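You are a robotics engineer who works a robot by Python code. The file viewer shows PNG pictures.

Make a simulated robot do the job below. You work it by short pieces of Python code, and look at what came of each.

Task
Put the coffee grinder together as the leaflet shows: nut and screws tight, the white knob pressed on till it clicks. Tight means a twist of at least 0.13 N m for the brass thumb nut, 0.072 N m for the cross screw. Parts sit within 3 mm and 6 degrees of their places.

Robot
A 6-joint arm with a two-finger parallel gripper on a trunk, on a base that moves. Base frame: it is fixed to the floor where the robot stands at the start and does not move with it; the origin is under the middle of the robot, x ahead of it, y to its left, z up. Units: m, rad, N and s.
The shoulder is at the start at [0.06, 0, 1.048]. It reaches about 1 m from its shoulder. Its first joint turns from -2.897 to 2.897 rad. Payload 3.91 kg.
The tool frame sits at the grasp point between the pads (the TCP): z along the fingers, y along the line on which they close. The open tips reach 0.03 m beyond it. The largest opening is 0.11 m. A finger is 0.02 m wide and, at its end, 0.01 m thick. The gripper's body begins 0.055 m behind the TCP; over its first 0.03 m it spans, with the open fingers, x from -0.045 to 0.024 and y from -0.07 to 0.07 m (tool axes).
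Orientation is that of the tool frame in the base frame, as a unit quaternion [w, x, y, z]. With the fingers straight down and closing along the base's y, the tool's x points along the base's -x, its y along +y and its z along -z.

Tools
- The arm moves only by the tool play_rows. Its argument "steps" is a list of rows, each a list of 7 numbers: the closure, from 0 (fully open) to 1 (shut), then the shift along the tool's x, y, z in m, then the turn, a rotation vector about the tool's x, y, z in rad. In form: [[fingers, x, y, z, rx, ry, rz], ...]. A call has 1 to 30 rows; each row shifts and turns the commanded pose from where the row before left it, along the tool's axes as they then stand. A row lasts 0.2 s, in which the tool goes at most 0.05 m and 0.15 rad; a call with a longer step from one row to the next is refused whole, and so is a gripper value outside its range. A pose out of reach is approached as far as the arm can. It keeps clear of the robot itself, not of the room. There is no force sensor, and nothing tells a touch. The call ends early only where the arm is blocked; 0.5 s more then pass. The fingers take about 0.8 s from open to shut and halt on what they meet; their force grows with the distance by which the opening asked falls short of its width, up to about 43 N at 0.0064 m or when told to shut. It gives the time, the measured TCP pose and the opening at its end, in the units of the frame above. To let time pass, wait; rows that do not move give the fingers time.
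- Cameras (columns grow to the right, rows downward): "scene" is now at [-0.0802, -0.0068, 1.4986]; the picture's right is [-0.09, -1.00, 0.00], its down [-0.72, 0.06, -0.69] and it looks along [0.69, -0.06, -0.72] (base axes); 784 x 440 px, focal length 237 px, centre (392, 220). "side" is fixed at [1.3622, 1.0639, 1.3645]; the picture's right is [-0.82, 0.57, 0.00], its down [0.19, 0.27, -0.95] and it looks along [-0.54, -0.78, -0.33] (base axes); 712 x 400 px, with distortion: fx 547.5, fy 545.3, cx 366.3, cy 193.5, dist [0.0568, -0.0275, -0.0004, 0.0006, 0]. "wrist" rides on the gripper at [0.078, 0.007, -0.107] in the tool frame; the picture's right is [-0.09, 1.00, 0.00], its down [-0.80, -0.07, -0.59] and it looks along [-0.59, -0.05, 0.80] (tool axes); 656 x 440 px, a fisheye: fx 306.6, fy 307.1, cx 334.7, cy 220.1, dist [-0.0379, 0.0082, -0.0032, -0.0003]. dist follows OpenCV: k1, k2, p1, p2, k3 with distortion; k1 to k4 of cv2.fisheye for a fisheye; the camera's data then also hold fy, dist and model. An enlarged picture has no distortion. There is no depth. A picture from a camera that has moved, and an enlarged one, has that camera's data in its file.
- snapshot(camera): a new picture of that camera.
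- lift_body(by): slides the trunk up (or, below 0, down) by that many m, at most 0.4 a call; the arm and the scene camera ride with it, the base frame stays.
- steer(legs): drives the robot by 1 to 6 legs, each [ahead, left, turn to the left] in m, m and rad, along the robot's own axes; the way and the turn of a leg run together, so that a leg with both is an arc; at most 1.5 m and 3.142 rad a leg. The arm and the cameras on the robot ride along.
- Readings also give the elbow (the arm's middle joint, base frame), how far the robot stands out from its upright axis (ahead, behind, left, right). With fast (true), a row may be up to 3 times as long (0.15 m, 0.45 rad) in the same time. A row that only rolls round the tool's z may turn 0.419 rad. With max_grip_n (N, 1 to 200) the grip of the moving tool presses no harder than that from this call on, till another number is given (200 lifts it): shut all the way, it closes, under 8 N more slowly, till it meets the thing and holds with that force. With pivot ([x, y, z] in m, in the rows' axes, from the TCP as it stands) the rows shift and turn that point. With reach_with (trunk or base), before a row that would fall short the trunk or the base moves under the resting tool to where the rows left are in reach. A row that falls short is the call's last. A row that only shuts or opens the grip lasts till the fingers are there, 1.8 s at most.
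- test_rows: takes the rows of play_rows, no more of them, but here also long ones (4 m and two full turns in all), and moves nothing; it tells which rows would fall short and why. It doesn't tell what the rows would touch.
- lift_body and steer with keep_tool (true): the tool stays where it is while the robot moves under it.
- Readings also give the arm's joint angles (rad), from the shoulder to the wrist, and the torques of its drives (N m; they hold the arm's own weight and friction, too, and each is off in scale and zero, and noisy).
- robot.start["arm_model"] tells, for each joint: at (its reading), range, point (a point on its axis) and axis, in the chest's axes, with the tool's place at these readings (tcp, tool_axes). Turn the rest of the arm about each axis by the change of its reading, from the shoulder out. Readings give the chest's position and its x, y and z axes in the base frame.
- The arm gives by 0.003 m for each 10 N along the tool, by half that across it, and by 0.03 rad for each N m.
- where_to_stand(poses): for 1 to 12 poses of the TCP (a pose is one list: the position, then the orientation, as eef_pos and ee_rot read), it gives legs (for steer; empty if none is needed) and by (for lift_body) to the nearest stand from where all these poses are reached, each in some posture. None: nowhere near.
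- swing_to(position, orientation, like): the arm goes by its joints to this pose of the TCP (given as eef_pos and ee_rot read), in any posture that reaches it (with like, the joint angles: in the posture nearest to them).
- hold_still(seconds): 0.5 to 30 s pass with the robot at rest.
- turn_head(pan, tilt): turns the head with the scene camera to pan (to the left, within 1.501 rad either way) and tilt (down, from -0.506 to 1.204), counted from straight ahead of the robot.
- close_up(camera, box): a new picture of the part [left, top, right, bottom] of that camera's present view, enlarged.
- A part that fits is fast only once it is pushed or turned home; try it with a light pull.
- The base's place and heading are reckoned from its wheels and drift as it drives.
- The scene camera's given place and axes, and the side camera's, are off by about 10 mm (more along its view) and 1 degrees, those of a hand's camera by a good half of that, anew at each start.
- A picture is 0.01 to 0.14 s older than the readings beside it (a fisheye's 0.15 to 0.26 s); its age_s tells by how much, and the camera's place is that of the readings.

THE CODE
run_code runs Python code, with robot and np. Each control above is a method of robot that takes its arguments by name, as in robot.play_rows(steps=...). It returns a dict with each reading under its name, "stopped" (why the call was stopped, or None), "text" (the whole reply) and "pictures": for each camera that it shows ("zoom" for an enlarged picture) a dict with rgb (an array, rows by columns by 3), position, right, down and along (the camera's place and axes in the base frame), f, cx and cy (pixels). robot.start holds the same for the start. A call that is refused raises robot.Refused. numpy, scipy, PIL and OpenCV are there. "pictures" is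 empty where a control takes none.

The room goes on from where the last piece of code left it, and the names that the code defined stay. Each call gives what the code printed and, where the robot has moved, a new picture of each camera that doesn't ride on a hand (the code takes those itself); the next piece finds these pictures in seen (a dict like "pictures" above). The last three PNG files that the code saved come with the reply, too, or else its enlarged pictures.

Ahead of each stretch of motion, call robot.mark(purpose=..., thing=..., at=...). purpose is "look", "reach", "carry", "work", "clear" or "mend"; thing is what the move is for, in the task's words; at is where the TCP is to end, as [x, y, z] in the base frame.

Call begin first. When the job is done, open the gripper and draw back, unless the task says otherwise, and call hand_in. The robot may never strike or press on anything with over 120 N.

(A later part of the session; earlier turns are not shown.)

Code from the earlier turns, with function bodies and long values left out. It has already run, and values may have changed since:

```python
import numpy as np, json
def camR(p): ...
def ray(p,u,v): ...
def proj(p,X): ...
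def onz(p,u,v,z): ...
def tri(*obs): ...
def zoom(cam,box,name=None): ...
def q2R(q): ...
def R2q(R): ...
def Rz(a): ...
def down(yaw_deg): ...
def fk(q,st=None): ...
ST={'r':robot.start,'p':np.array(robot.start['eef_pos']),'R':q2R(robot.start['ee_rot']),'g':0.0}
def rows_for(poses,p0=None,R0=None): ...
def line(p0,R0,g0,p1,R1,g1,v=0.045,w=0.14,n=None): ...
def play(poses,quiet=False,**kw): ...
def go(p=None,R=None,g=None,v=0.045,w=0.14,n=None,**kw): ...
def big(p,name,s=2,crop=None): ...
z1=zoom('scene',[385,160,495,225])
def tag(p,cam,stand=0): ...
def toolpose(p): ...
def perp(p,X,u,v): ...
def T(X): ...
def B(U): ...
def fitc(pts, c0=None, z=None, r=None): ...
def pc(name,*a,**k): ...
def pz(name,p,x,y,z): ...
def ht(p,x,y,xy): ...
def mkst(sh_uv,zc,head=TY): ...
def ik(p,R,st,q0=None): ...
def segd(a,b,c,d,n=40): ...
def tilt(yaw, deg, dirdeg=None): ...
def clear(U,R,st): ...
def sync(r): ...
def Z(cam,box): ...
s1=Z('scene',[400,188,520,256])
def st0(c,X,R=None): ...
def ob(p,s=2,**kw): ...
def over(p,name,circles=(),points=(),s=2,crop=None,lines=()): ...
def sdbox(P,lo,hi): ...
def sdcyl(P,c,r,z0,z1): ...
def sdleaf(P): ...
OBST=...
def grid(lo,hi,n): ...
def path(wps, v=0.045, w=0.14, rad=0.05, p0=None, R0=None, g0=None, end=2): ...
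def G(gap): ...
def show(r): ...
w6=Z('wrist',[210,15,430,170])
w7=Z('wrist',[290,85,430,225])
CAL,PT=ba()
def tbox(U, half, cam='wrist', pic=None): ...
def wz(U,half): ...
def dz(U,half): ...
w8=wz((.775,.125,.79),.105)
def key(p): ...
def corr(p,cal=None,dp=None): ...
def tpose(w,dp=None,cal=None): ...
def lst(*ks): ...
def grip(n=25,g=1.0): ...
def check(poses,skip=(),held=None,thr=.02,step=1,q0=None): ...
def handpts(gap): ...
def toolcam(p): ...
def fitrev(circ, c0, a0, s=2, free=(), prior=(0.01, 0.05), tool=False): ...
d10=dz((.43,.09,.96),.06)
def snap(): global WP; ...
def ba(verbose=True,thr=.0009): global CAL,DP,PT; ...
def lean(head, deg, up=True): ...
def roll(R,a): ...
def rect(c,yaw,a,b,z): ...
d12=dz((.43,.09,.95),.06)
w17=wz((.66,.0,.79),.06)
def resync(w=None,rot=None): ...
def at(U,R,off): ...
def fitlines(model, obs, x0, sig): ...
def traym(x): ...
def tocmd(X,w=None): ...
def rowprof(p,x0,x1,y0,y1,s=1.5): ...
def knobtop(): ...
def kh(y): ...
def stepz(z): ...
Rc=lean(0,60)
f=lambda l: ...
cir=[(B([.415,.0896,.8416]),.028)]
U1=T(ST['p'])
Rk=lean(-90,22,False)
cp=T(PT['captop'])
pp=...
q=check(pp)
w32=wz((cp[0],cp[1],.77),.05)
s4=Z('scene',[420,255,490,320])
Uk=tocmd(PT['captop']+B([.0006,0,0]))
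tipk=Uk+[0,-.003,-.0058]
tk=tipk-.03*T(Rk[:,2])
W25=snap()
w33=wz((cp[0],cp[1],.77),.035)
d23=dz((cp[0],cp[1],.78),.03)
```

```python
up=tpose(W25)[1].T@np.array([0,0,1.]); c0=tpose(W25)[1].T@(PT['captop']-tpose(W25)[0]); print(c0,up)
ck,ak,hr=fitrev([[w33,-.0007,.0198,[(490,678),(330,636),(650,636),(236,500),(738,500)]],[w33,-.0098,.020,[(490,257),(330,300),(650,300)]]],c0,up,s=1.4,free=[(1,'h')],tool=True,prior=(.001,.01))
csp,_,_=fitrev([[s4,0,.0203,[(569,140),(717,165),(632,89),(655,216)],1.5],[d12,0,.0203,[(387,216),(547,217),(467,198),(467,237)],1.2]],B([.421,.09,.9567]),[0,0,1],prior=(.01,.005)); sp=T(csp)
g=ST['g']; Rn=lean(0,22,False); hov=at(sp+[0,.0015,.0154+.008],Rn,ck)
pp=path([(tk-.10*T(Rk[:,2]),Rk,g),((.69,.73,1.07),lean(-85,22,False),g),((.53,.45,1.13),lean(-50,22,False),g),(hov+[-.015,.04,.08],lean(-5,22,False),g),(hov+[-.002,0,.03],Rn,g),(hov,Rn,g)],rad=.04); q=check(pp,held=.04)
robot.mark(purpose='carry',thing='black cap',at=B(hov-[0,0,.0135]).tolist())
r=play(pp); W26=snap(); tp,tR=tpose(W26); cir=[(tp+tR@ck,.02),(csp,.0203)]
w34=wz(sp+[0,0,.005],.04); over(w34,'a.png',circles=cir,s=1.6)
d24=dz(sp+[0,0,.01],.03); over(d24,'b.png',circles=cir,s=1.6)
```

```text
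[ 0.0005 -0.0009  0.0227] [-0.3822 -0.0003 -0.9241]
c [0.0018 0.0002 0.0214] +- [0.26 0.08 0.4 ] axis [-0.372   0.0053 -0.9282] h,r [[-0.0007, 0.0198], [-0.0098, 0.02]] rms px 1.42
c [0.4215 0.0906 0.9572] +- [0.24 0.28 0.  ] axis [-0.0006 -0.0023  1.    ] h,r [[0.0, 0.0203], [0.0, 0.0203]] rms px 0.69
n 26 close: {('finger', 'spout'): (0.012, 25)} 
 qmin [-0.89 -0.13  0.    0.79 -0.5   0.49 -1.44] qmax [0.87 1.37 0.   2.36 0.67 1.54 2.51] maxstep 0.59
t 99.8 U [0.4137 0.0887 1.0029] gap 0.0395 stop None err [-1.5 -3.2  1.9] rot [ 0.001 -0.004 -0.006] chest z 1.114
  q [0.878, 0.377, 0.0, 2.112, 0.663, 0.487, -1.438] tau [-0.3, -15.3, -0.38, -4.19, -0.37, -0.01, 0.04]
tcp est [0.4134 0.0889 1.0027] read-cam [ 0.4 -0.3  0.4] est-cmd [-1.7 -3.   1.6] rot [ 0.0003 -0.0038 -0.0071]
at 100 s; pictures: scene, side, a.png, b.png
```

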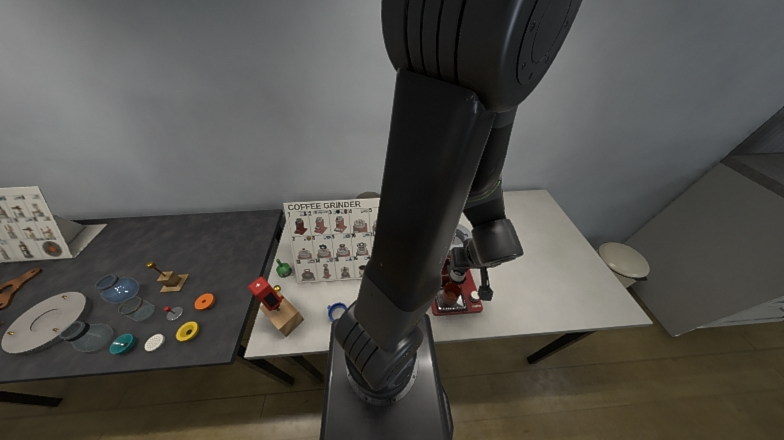

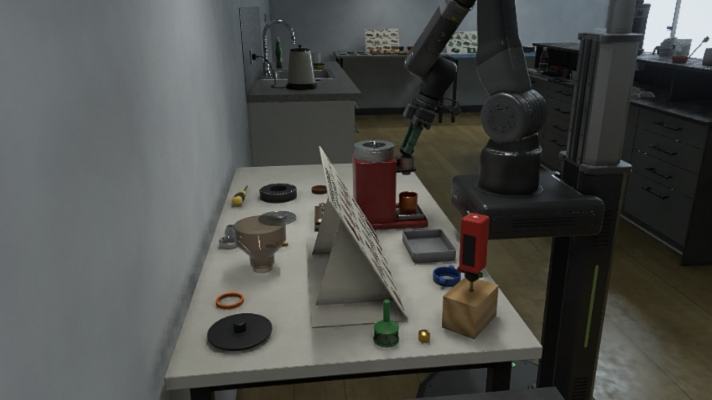

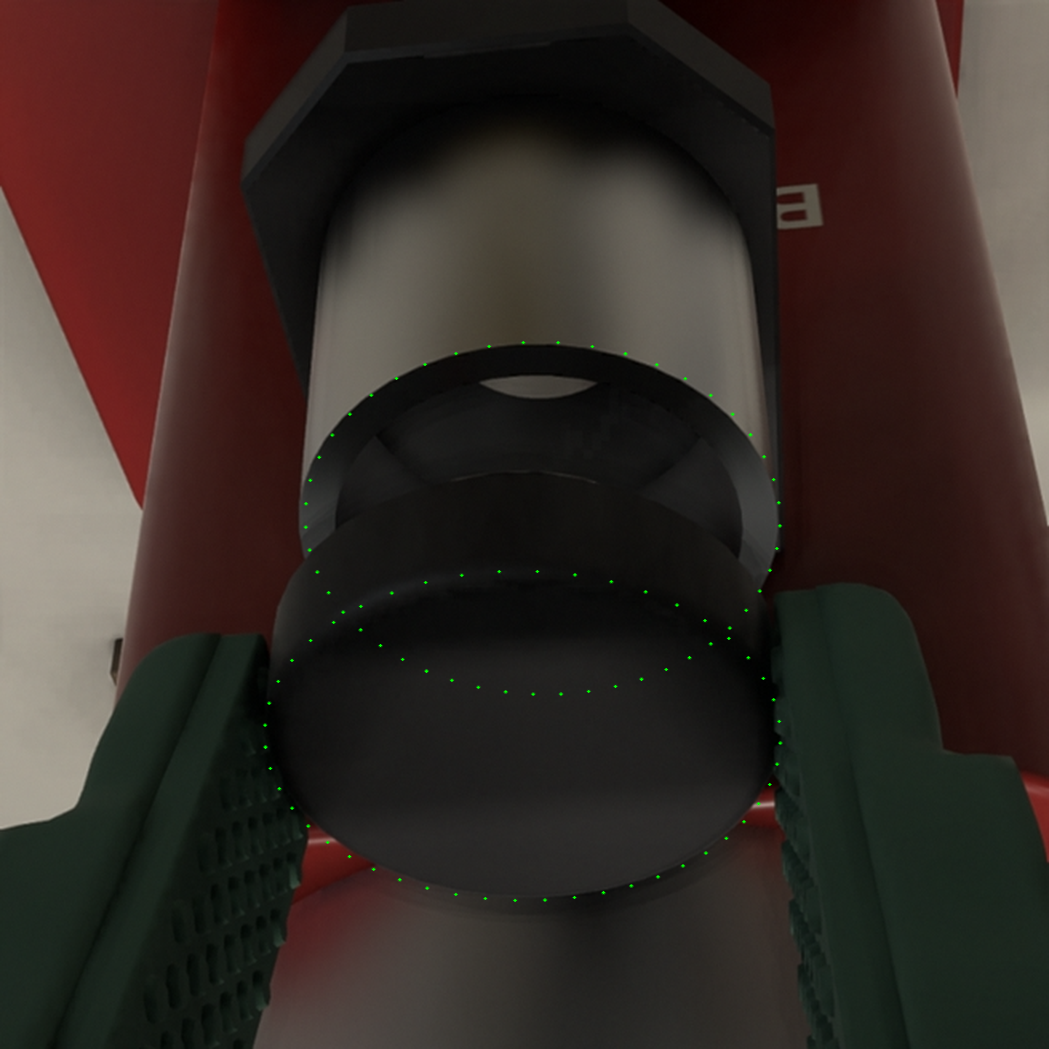

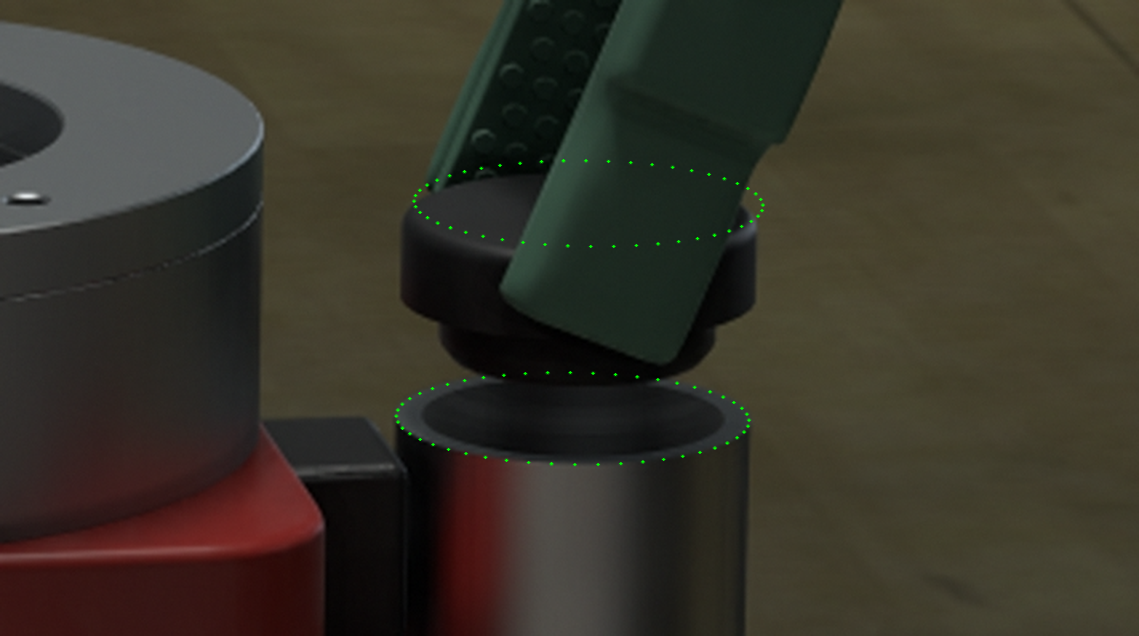

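```python
U0=T(ST['p'])+[.0002,.0013,0]
r=play(path([(U0+[0,0,-.005],Rn,g),(U0+[0,0,-.0143],Rn,g)],v=.005,rad=.002))
r=play([(ST['p'],Rn,G(.05))]*2)
d25=dz(sp+[0,0,.005],.03); over(d25,'b.png',circles=[(csp,.0203)],s=1.2)
ax=np.mean([PT[k] for k in ('hB','hL','hR')],0); print('axis',T(ax)); lst('shaft','washer','sc1','sc3')
print('shaft base',T(ht(s1,690,722,ax)),'thread end',T(ht(d10,165,190,ax)),'slot floor',T(ht(d10,112,185,ax+B([.0,-.045,0]))))
pc('floor',[(s1,[(600,626),(680,611),(760,634),(815,690)]),(z1,[(500,465),(580,453),(660,473)])],c0=[0,0,.962],r=.033)
pc('washer',[(w8,[(488,50),(682,105),(610,220),(515,150)]),(w6,[(628,502),(739,505),(682,438),(686,570)])],z=.783)
pc('washer hole',[(w8,[(552,78),(616,96),(578,42),(592,132)])],z=.783)
for nm,o in dict(blockNL=[(w17,170/1.5,114/1.5),(w6,573/2,458/2)],blockFR=[(w17,543/1.5,648/1.5),(w6,138/2,586/2)],baseFR=[(w17,596/1.5,677/1.5),(w6,162/2,632/2)],ribN=[(w17,75/1.5,35/1.5),(w6,656/2,409/2)]).items():
    X,e=tri(*[(corr(p),u,v) for p,u,v in o]); print(nm,T(X),e)
pz('ribF',w8,592,276,.780);pz('ribF2',w8,655,273,.780); pz('blockFL',w8,438,208,.778)
```

```text
t 101.0 U [0.4145 0.0908 0.9894] gap 0.0395 stop None err [-0.8 -2.4  2.7] rot [-0.007 -0.006 -0.007] chest z 1.1142
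  q [0.878, 0.419, 0.0, 2.117, 0.726, 0.447, -1.511] tau [0.08, -12.61, -0.12, -2.51, -0.3, 0.04, 0.05]
t 102.5 U [0.4143 0.0921 0.9858] gap 0.0495 stop None err [-1.  -1.1 -0.9] rot [-0.005 -0.005  0.001] chest z 1.114
  q [0.878, 0.429, 0.0, 2.117, 0.744, 0.442, -1.539] tau [-0.2, -16.45, -0.47, -3.67, -0.22, -0.1, 0.06]
axis [0.5148 0.0907 0.9954]
shaft [0.5145 0.0908 1.0077]
washer [0.6637 0.1136 0.7829]
sc1 [ 0.6592 -0.015   0.7882]
sc3 [0.6621 0.0647 0.7885]
shaft base [0.5146 0.0903 0.9578] thread end [0.5147 0.0907 0.9967] slot floor [0.5168 0.0454 0.9865]
floor base [ 0.4983 -0.1572  0.9604] table [0.5146 0.0907 0.9604] dia 0.0660 e 0.0005
washer base [ 0.6416 -0.2056  0.783 ] table [0.664  0.1139 0.783 ] dia 0.0300 e 0.0003
washer hole base [ 0.6413 -0.2058  0.783 ] table [0.6639 0.1136 0.783 ] dia 0.0099 e 0.0000
blockNL [0.6511 0.0853 0.778 ] [0.0, 0.0]
blockFR [ 0.67   -0.0405  0.778 ] [0.0003, 0.0003]
baseFR [ 0.6828 -0.0407  0.7701] [0.0002, 0.0002]
ribN [0.6416 0.109  0.7783] [0.0007, 0.0007]
ribF [ 0.6581 -0.2209  0.78  ] [0.6858 0.1079 0.78  ]
ribF2 [ 0.6637 -0.2113  0.78  ] [0.6862 0.1191 0.78  ]
blockFL [ 0.6372 -0.2375  0.778 ] [0.6749 0.0836 0.778 ]
at 102 s; pictures: scene, side, b.png
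```

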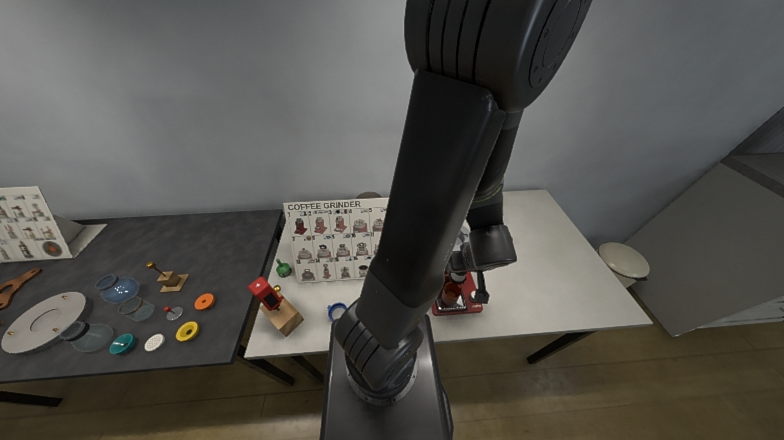

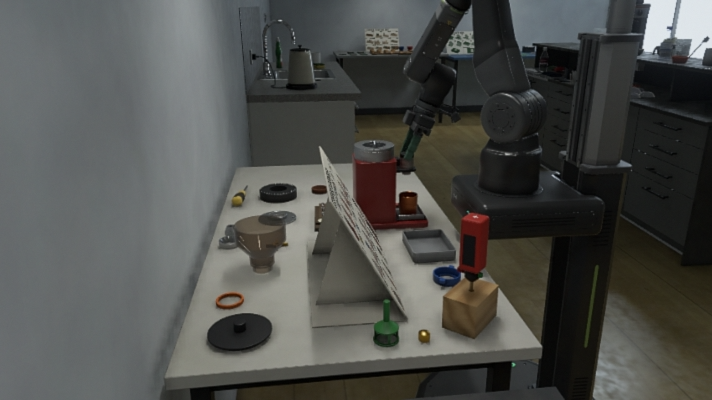

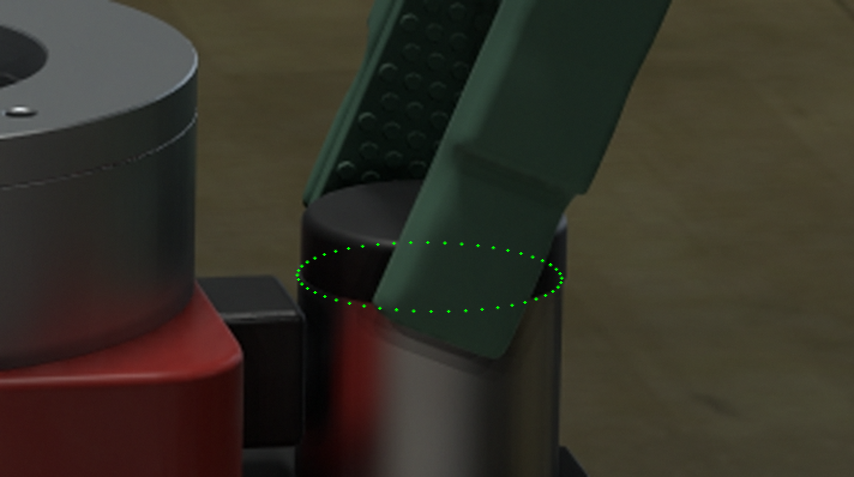

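```python
OBST['spout']=lambda P:sdcyl(P,[.421,.09],.0205,.925,.968)
def sdleaf(P):
    a=np.array([.5175,.762]);b=np.array([.668,1.025]);e=b-a;Q=P[:,[0,2]];t=np.clip((Q-a)@e/(e@e),0,1)
    d=np.linalg.norm(Q-a-t[:,None]*e,axis=1)-.002; dv=np.maximum(np.abs(P[:,1]-.416)-.2095,0)
    return np.hypot(np.maximum(d,0),dv)
OBST['leaflet']=sdleaf; AX=T(ax)
U1=T(ST['p']); Rw=tilt(-12,16,-12); tipw=np.array([.6639,.1137,.7775]); tw=tipw-.03*T(Rw[:,2])
pp=path([(U1-.04*T(Rn[:,2]),Rn,G(.05)),((.46,.09,1.09),tilt(0,8),G(.044)),((.66,.09,1.09),tilt(-10,8,-10),G(.04)),(tw-.16*T(Rw[:,2]),Rw,G(.04)),(tw-.045*T(Rw[:,2]),Rw,G(.04))],rad=.03); q=check(pp,thr=.03)
q=check([(B(tw),Rw,G(.036))],q0=q,thr=.04)
robot.mark(purpose='reach',thing='felt washer',at=B(tw).tolist())
r=play(pp); W27=snap()
w35=wz((.664,.10,.78),.045); over(w35,'a.png',circles=[(PT['washer'],.015)],points=[PT['sc3']],s=1.6)
over(dz(sp+[0,0,.005],.03),'b.png',circles=[(csp,.0203)],s=1.0)
big(tag(zoom('side',[270,70,400,190]),'side'),'c.png',1.3)
```

```text
n 15 close: {('finger', 'spout'): (0.012, 0), ('finger', 'rack'): (0.029, 14)} 
 qmin [ 0.28  0.23  0.    1.21 -0.03  0.51 -1.41] qmax [ 0.88  1.12  0.    2.13  0.63  1.26 -0.06] maxstep 0.39
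n 1 close: {('finger', 'table'): (0.014, 0), ('finger', 'rack'): (-0.014, 0), ('cam', 'column'): (0.032, 0), ('cam', 'head'): (0.04, 0), ('forelat', 'leaflet'): (0.018, 0)} 
 qmin [ 0.29  1.19  0.    1.31 -0.03  0.92 -0.06] qmax [ 0.29  1.19  0.    1.31 -0.03  0.92 -0.06] maxstep 0
t 106.3 U [0.6844 0.1078 0.8476] gap 0.0398 stop None err [ 0.2 -1.6 -2. ] rot [-0.002 -0.002 -0.002] chest z 1.1153
  q [0.29, 1.122, 0.0, 1.286, -0.03, 1.005, -0.058] tau [-0.35, -36.37, -0.24, -5.24, -0.75, 0.24, 0.02]
tcp est [0.6847 0.1074 0.8475] read-cam [-0.6  0.8  0.3] est-cmd [ 0.6 -2.  -2.1] rot [-0.0051 -0.0027 -0.0053]
at 106 s; pictures: scene, side, a.png, b.png, c.png
```

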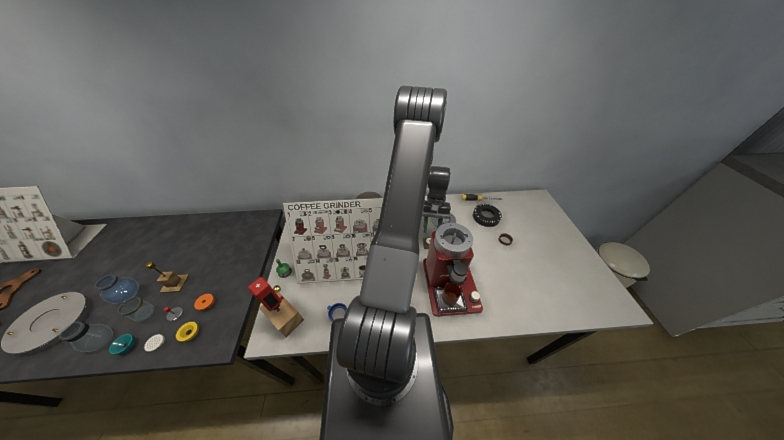

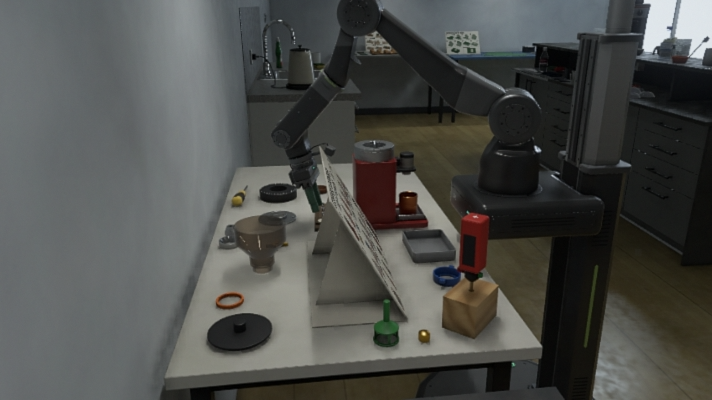

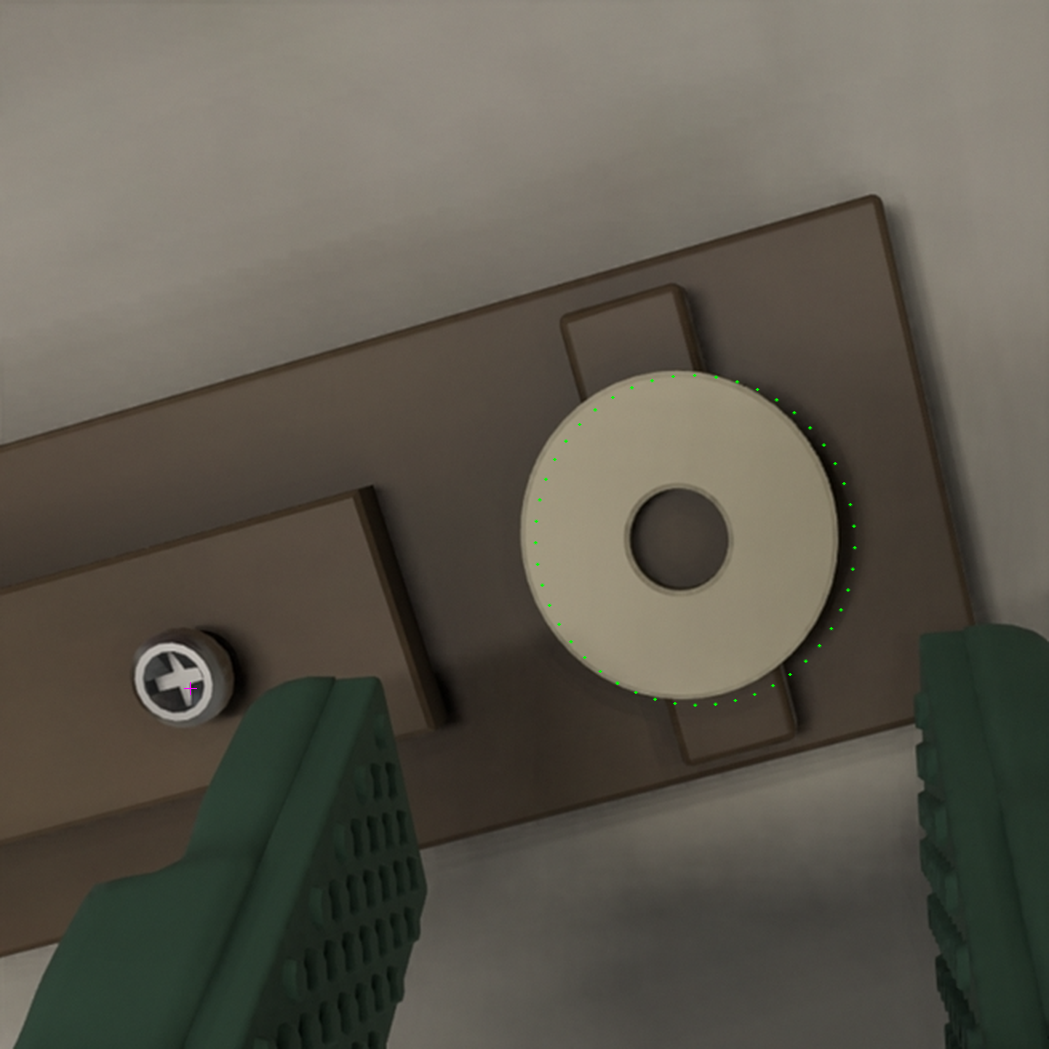

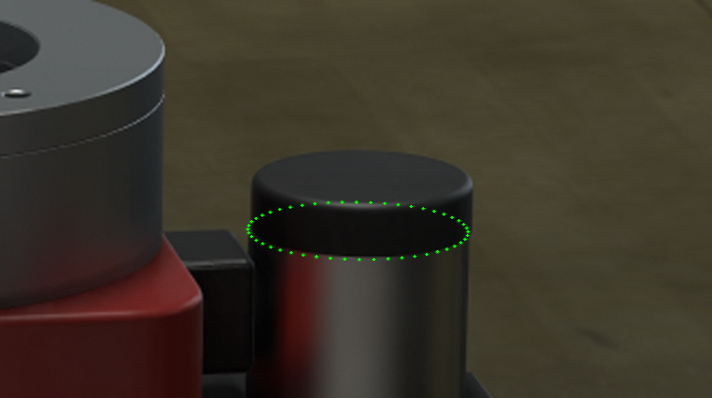

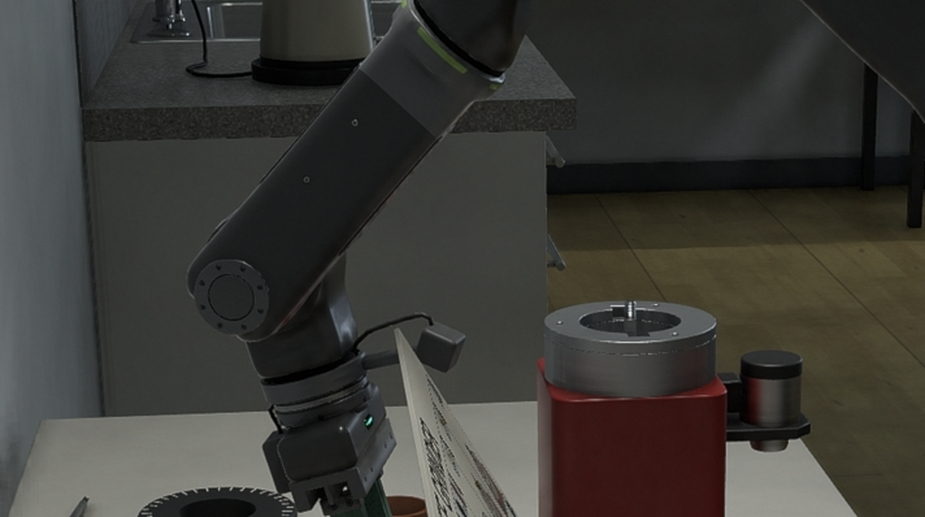

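```python
ob(w35,1.6,washer=(679,539),sc3=(175,682))
Xw=onz(corr(w35),679/1.6,539/1.6,.783); Uw=tocmd(Xw); print(T(Xw),Uw)
tw=Uw+[-.001,.0008,-.0053]-.03*T(Rw[:,2])
r=play(path([(tw,Rw,G(.036))],v=.02)); r=play([(ST['p'],ST['R'],G(.028))]*2)
W28=snap(); w36=wz((.664,.113,.78),.03); over(w36,'a.png',s=1.5)
```

```text
[0.6627 0.1124 0.783 ] [0.6621 0.1144 0.7851]
t 107.4 U [0.6699 0.1121 0.8108] gap 0.0361 stop None err [ 0.7 -1.4  2.1] rot [-0.002 -0.    -0.002] chest z 1.1153
  q [0.29, 1.178, 0.0, 1.321, -0.03, 0.918, -0.056] tau [0.06, -36.48, -0.34, -3.97, -0.74, 0.15, 0.01]
t 108.4 U [0.6704 0.1116 0.8087] gap 0.0292 stop None err [ 1.2 -1.9  0. ] rot [-0.002 -0.    -0.002] chest z 1.1153
  q [0.291, 1.18, 0.0, 1.321, -0.03, 0.918, -0.058] tau [-0.11, -35.98, -0.34, -4.34, -0.66, 0.22, 0.0]
tcp est [0.6699 0.111  0.8086] read-cam [1.  1.1 0.2] est-cmd [ 0.7 -2.5 -0.1] rot [-0.0015 -0.0001 -0.0047]
at 108 s; pictures: scene, side, a.png
```

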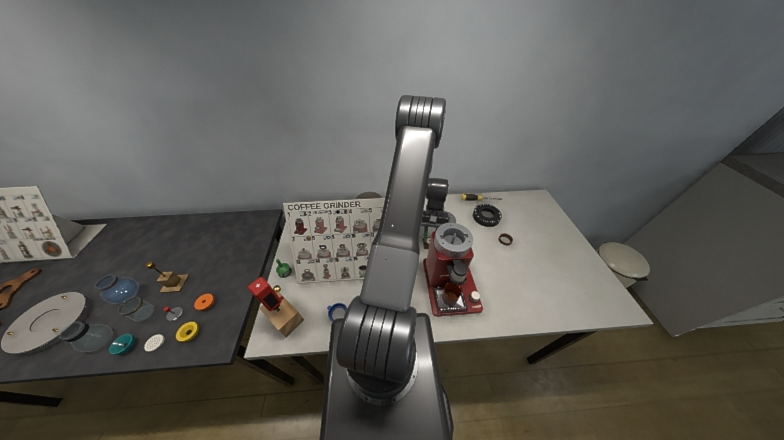

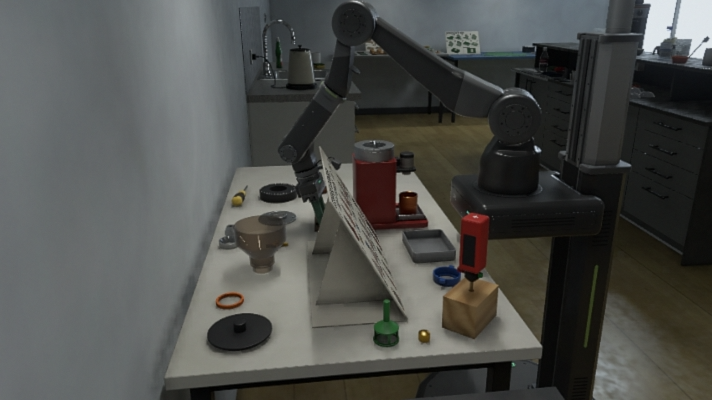

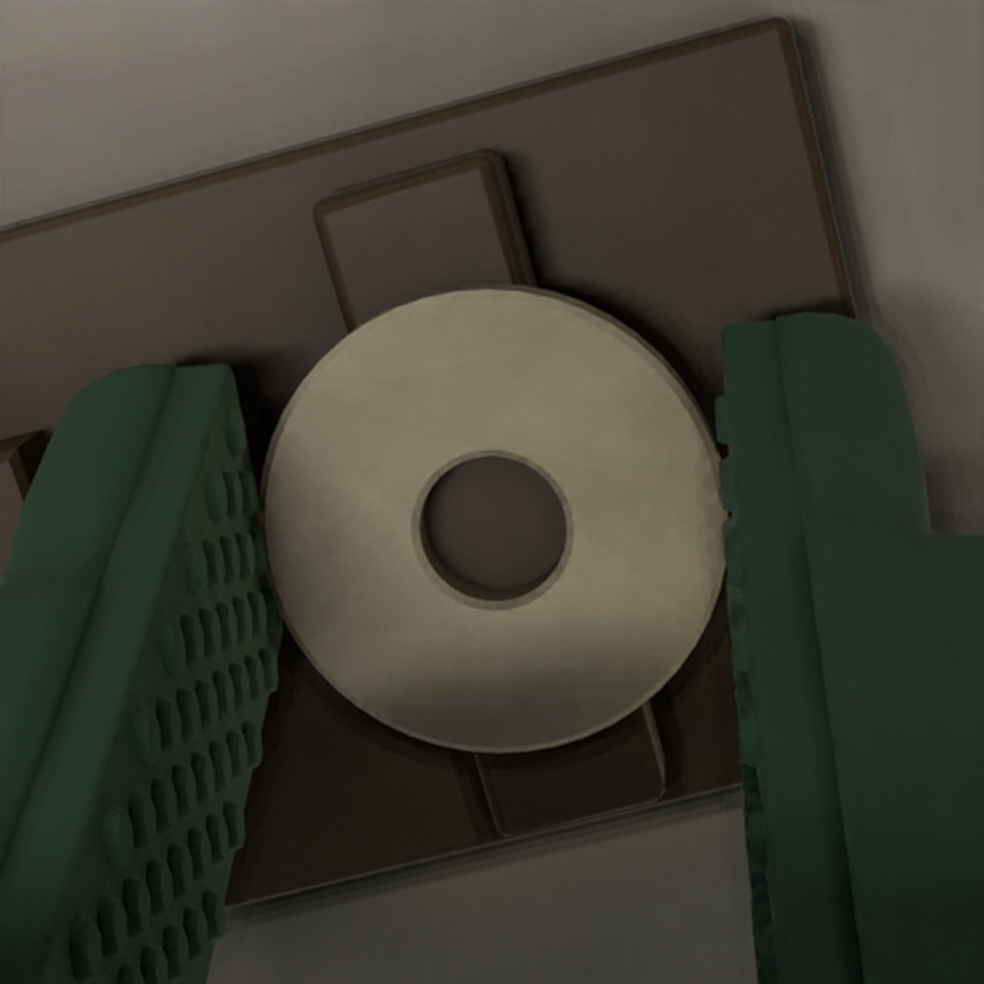

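```python
up=tpose(W28)[1].T@np.array([0,0,1.]); c0=tpose(W28)[1].T@(Xw-tpose(W28)[0]); print(c0,up)
w37=wz((.663,.112,.783),.018); over(w37,'a.png',s=1.6)
over(dz((.664,.114,.785),.03),'b.png',s=1.4)
```

```text
[ 0.     -0.0001  0.0267] [ 0.2753 -0.0014 -0.9614]
at 108 s; pictures: a.png, b.png
```

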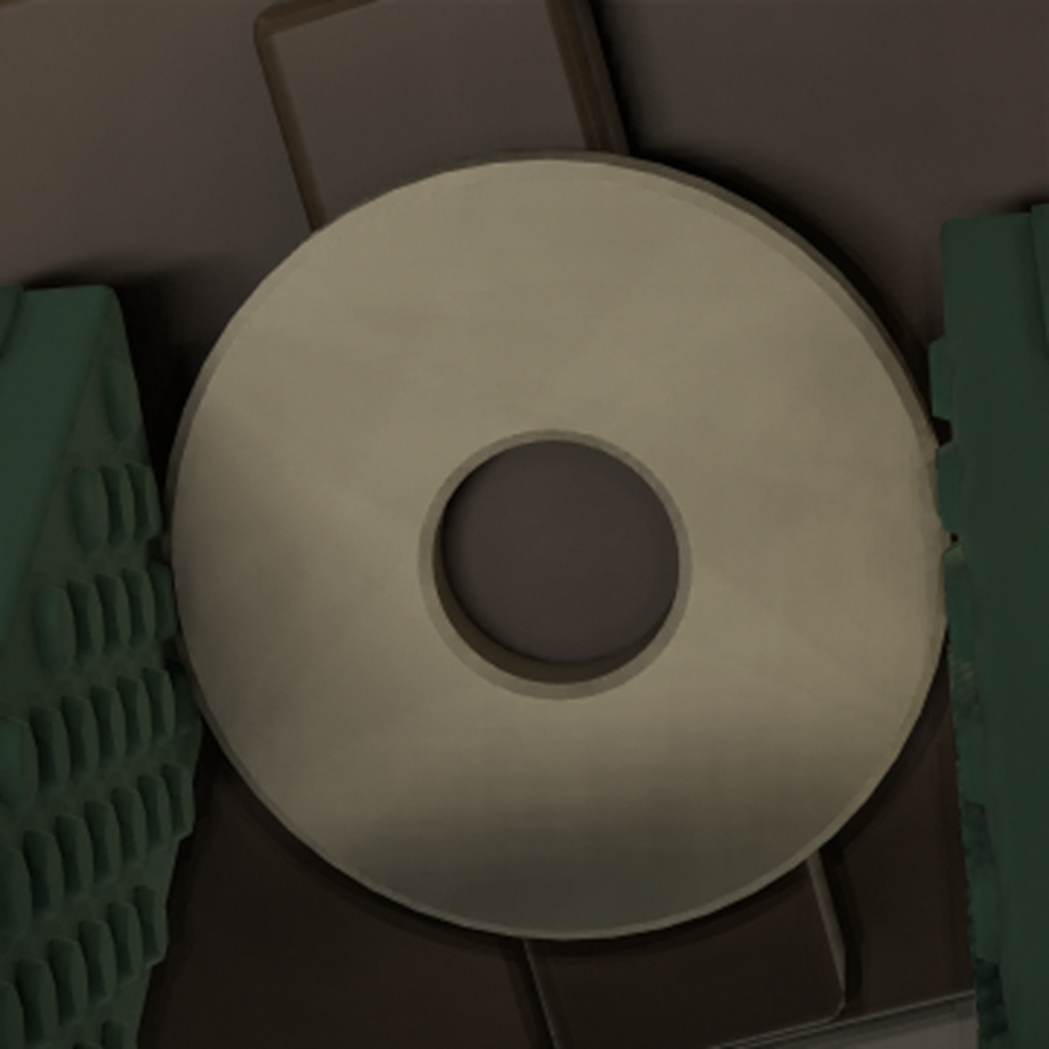

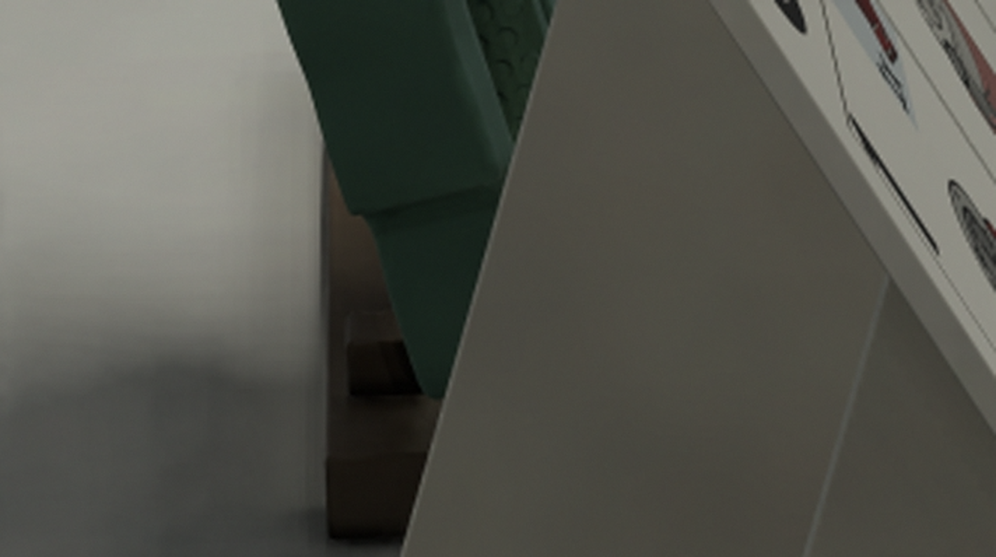

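```python
ck,ak,hr=fitrev([[w37,0,.0053,[(418,555),(692,570),(552,429),(558,699),(460,463),(655,660)]],[w37,0,.0146,[(172,530),(570,934),(550,160),(290,260),(290,815),(850,815)]]],c0,up,s=1.6,free=[(0,'r'),(1,'r')],tool=True,prior=(.001,.05))
g=ST['g']; hov=at(AX+[0,.002,.0225],Rw,ck)
pp=path([(tw-.12*T(Rw[:,2]),Rw,g),((.68,.10,1.07),Rw,g),(hov+[.02,0,.035],Rw,g),(hov+[0,0,.015],Rw,g),(hov,Rw,g)],rad=.025); q=check(pp,held=.03)
robot.mark(purpose='carry',thing='felt washer',at=B(hov-[0,0,.038]).tolist())
r=play(pp); W29=snap(); tp,tR=tpose(W29); cir=[(tp+tR@ck,.015),(tp+tR@ck,.0047),(PT['shaft'],.0025),(ax,.033)]
w38=wz(AX+[0,0,.005],.06); over(w38,'a.png',circles=cir,points=[PT[k] for k in ('hB','hL','hR')],s=2)
d26=dz(AX+[0,0,.015],.03); over(d26,'b.png',circles=cir[:3],s=1.6)
```

```text
c [-0.0009  0.0002  0.0262] +- [0.48 0.1  0.87] axis [ 0.2767 -0.0809 -0.9575] h,r [[0.0, 0.0052], [0.0, 0.0147]] rms px 1.12
n 12 close: {('finger', 'rack'): (0.012, 0), ('finger', 'head'): (0.015, 11), ('finger', 'shaft'): (0.011, 11)} 
 qmin [ 0.28  0.53  0.    1.25 -0.07  0.96 -0.19] qmax [ 0.43  1.14  0.    1.71 -0.02  1.4  -0.06] maxstep 0.12
t 111.2 U [0.5212 0.0907 1.0418] gap 0.0292 stop None err [ 0.3 -0.5 -1.5] rot [-0.002 -0.    -0.002] chest z 1.1133
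  q [0.436, 0.562, 0.0, 1.703, -0.07, 1.148, -0.188] tau [0.22, -23.59, -0.48, -6.25, -1.01, 0.27, -0.02]
tcp est [0.5215 0.0908 1.0419] read-cam [-0.5 -0.1 -0.3] est-cmd [ 0.6 -0.5 -1.4] rot [-0.0028 -0.0003 -0.0036]
at 111 s; pictures: scene, side, a.png, b.png
```

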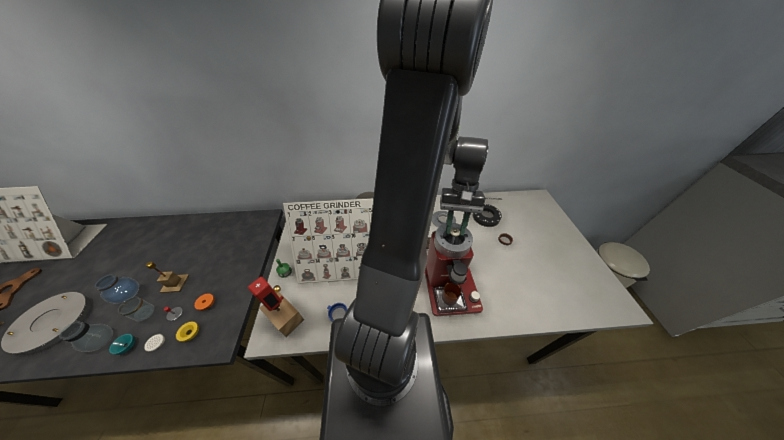

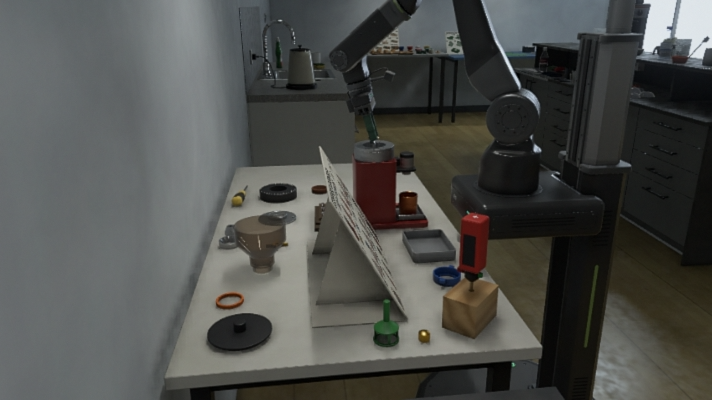

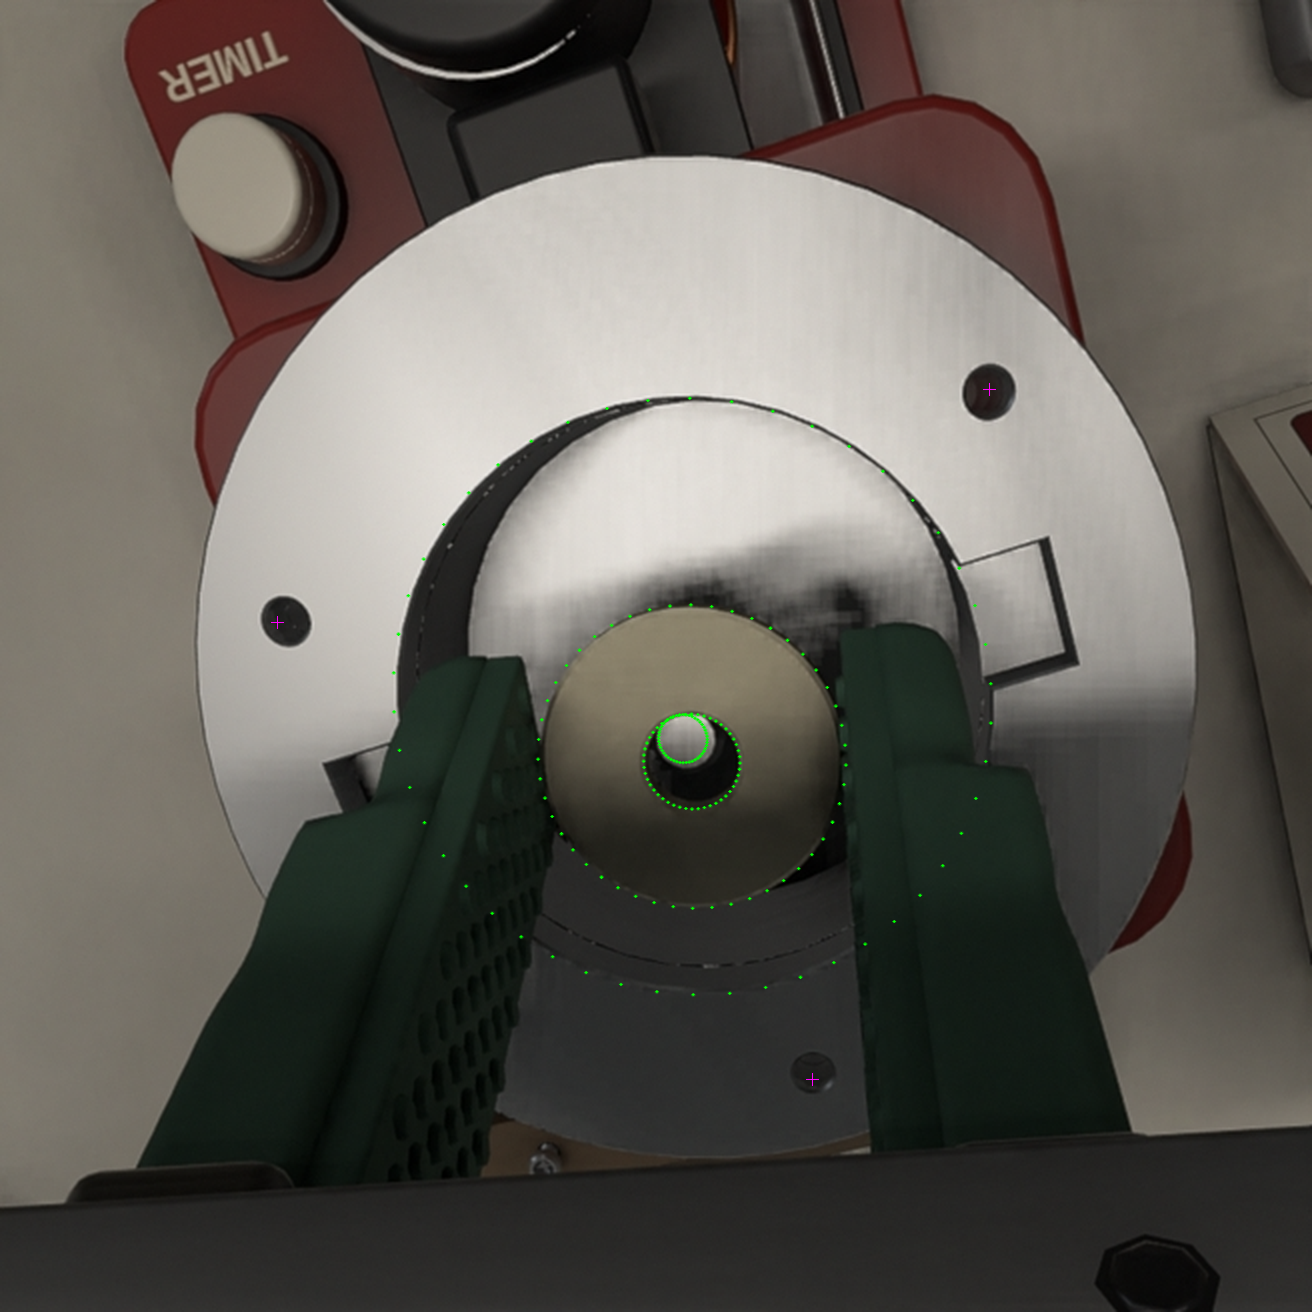

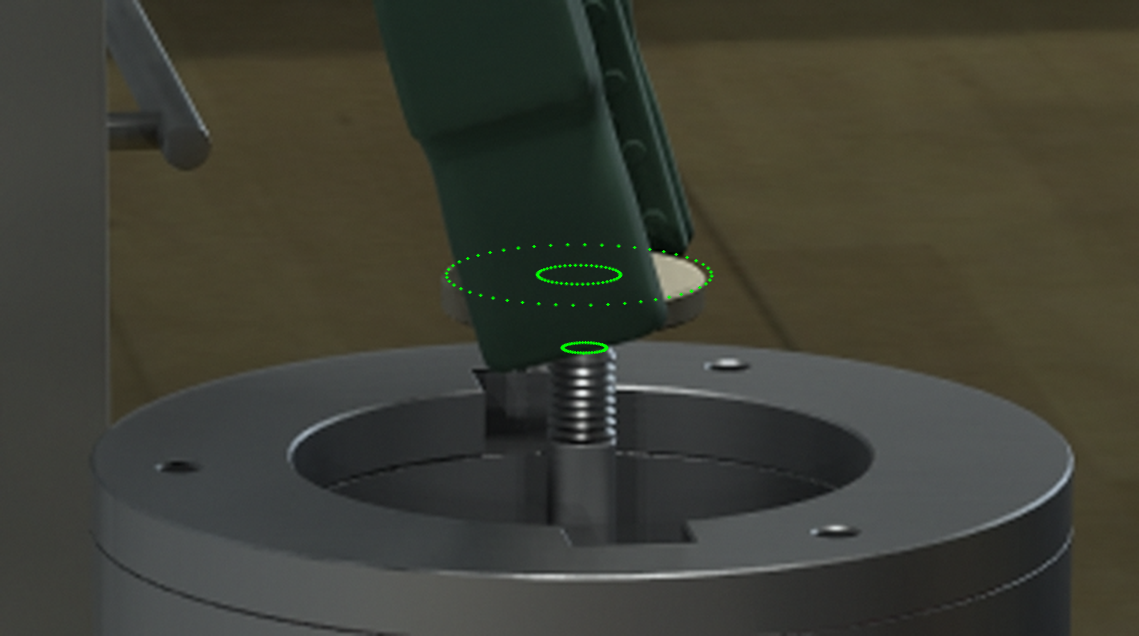

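```python
ob(w38,hL=(989,391),hR=(286,621),hB=(813,1072),shaft=(687,740)); ob(d26,1.6,hB=(177,466),hL=(835,531),hR=(727,364))
U0=T(ST['p'])+[-.0009,-.001,0]
r=play(path([(U0+[0,0,-.002],Rw,g),(U0+[0,0,-.012],Rw,g)],v=.004,rad=.001,end=0)+[(B(U0+[0,0,-z]),Rw,g) for z in (.02,.028,.033)])
W30=snap(); over(wz(AX+[0,0,-.012],.04),'a.png',s=1.3)
```

```text
t 113.1 U [0.5194 0.088  1.0101] gap 0.0288 stop None err [-0.6 -2.3 -0.2] rot [-0.002 -0.    -0.002] chest z 1.1133
  q [0.443, 0.621, 0.0, 1.731, -0.075, 1.061, -0.185] tau [-0.44, -24.93, -0.48, -5.32, -0.81, 0.29, 0.06]
tcp est [0.519  0.0883 1.0098] read-cam [ 0.8 -0.7  0.6] est-cmd [-1.  -2.  -0.5] rot [-0.0019 -0.     -0.0045]
at 113 s; pictures: scene, side, a.png
```

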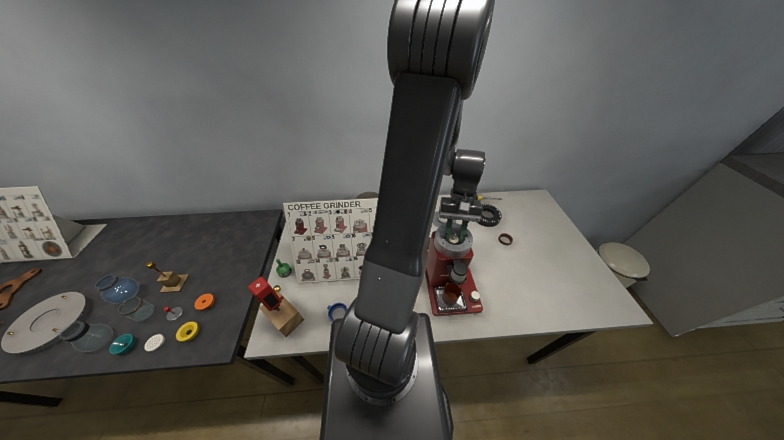

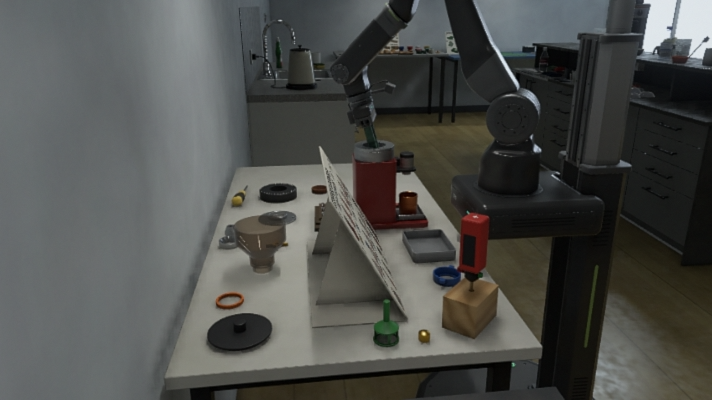

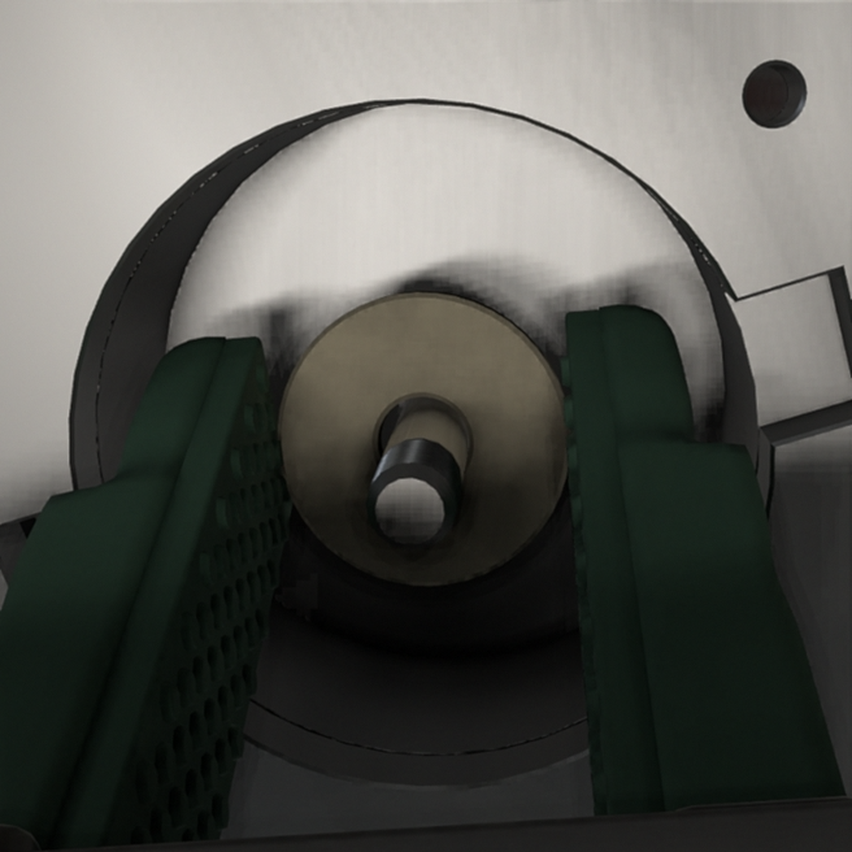

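```python
robot.mark(purpose='clear',thing='felt washer',at=B(T(ST['p'])+[.012,0,.045]).tolist())
r=play([(ST['p'],Rw,G(.035))]*3)
W31=snap(); over(wz(AX+[0,0,-.02],.04),'a.png',s=1.3,circles=[(B(AX*[1,1,0]+[0,0,.9635]),.015)])
ba(False); ax=np.mean([PT[k] for k in ('hB','hL','hR')],0); AX=T(ax); print(AX); lst('hB','hL','hR','shaft','sweep','cone','rburr')
for uv in [(1076,828),(1166,908),(1077,1002),(990,930)]: pz('blade',w6,*uv,.771)
pc('hub',[(w7,[(932,414),(1062,408),(995,346),(996,477)])],z=.7695); pc('hubhole',[(w7,[(971,413),(1022,409),(996,386),(996,437)])],z=.7695)
for uv in [(1048,537),(1078,663),(324,763)]: pz('slot',w38,*uv,.9954)
```

```text
t 114.0 U [0.5199 0.0883 1.0101] gap 0.0348 stop None err [-0.1 -1.9 -0.2] rot [-0.001  0.004 -0.003] chest z 1.1133
  q [0.442, 0.621, 0.0, 1.73, -0.073, 1.063, -0.185] tau [-0.15, -24.1, -0.37, -5.61, -0.83, 0.17, 0.02]
tcp est [0.5199 0.0888 1.01  ] read-cam [-0.  -1.   0.2] est-cmd [-0.1 -1.4 -0.3] rot [-0.001   0.0014 -0.0054]
wrist cal [ 0.0075  0.004   0.0068 -0.0032  0.0072 -0.0024]
[0.5146 0.0906 0.9954]
hB [0.5604 0.0911 0.9954]
hL [0.4912 0.1301 0.9954]
hR [0.492  0.0508 0.9954]
shaft [0.5146 0.0907 1.0077]
sweep [0.7902 0.2277 0.7692]
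cone [0.9197 0.1241 0.7839]
rburr [0.9147 0.2019 0.7754]
blade [ 0.7788 -0.1512  0.771 ] [0.7606 0.2255 0.771 ]
blade [ 0.8173 -0.1371  0.771 ] [0.7883 0.2558 0.771 ]
blade [ 0.8307 -0.1747  0.771 ] [0.8175 0.2286 0.771 ]
blade [ 0.793  -0.1884  0.771 ] [0.7904 0.199  0.771 ]
hub base [ 0.8063 -0.163   0.7695] table [0.7905 0.2277 0.7695] dia 0.0235 e 0.0001
hubhole base [ 0.8061 -0.163   0.7695] table [0.7903 0.2276 0.7695] dia 0.0092 e 0.0000
slot [ 0.511  -0.1166  0.9954] [0.5071 0.1325 0.9954]
slot [ 0.5234 -0.1229  0.9954] [0.521  0.1326 0.9954]
slot [ 0.473  -0.1913  0.9954] [0.5079 0.0488 0.9954]
at 114 s; pictures: scene, side, a.png
```

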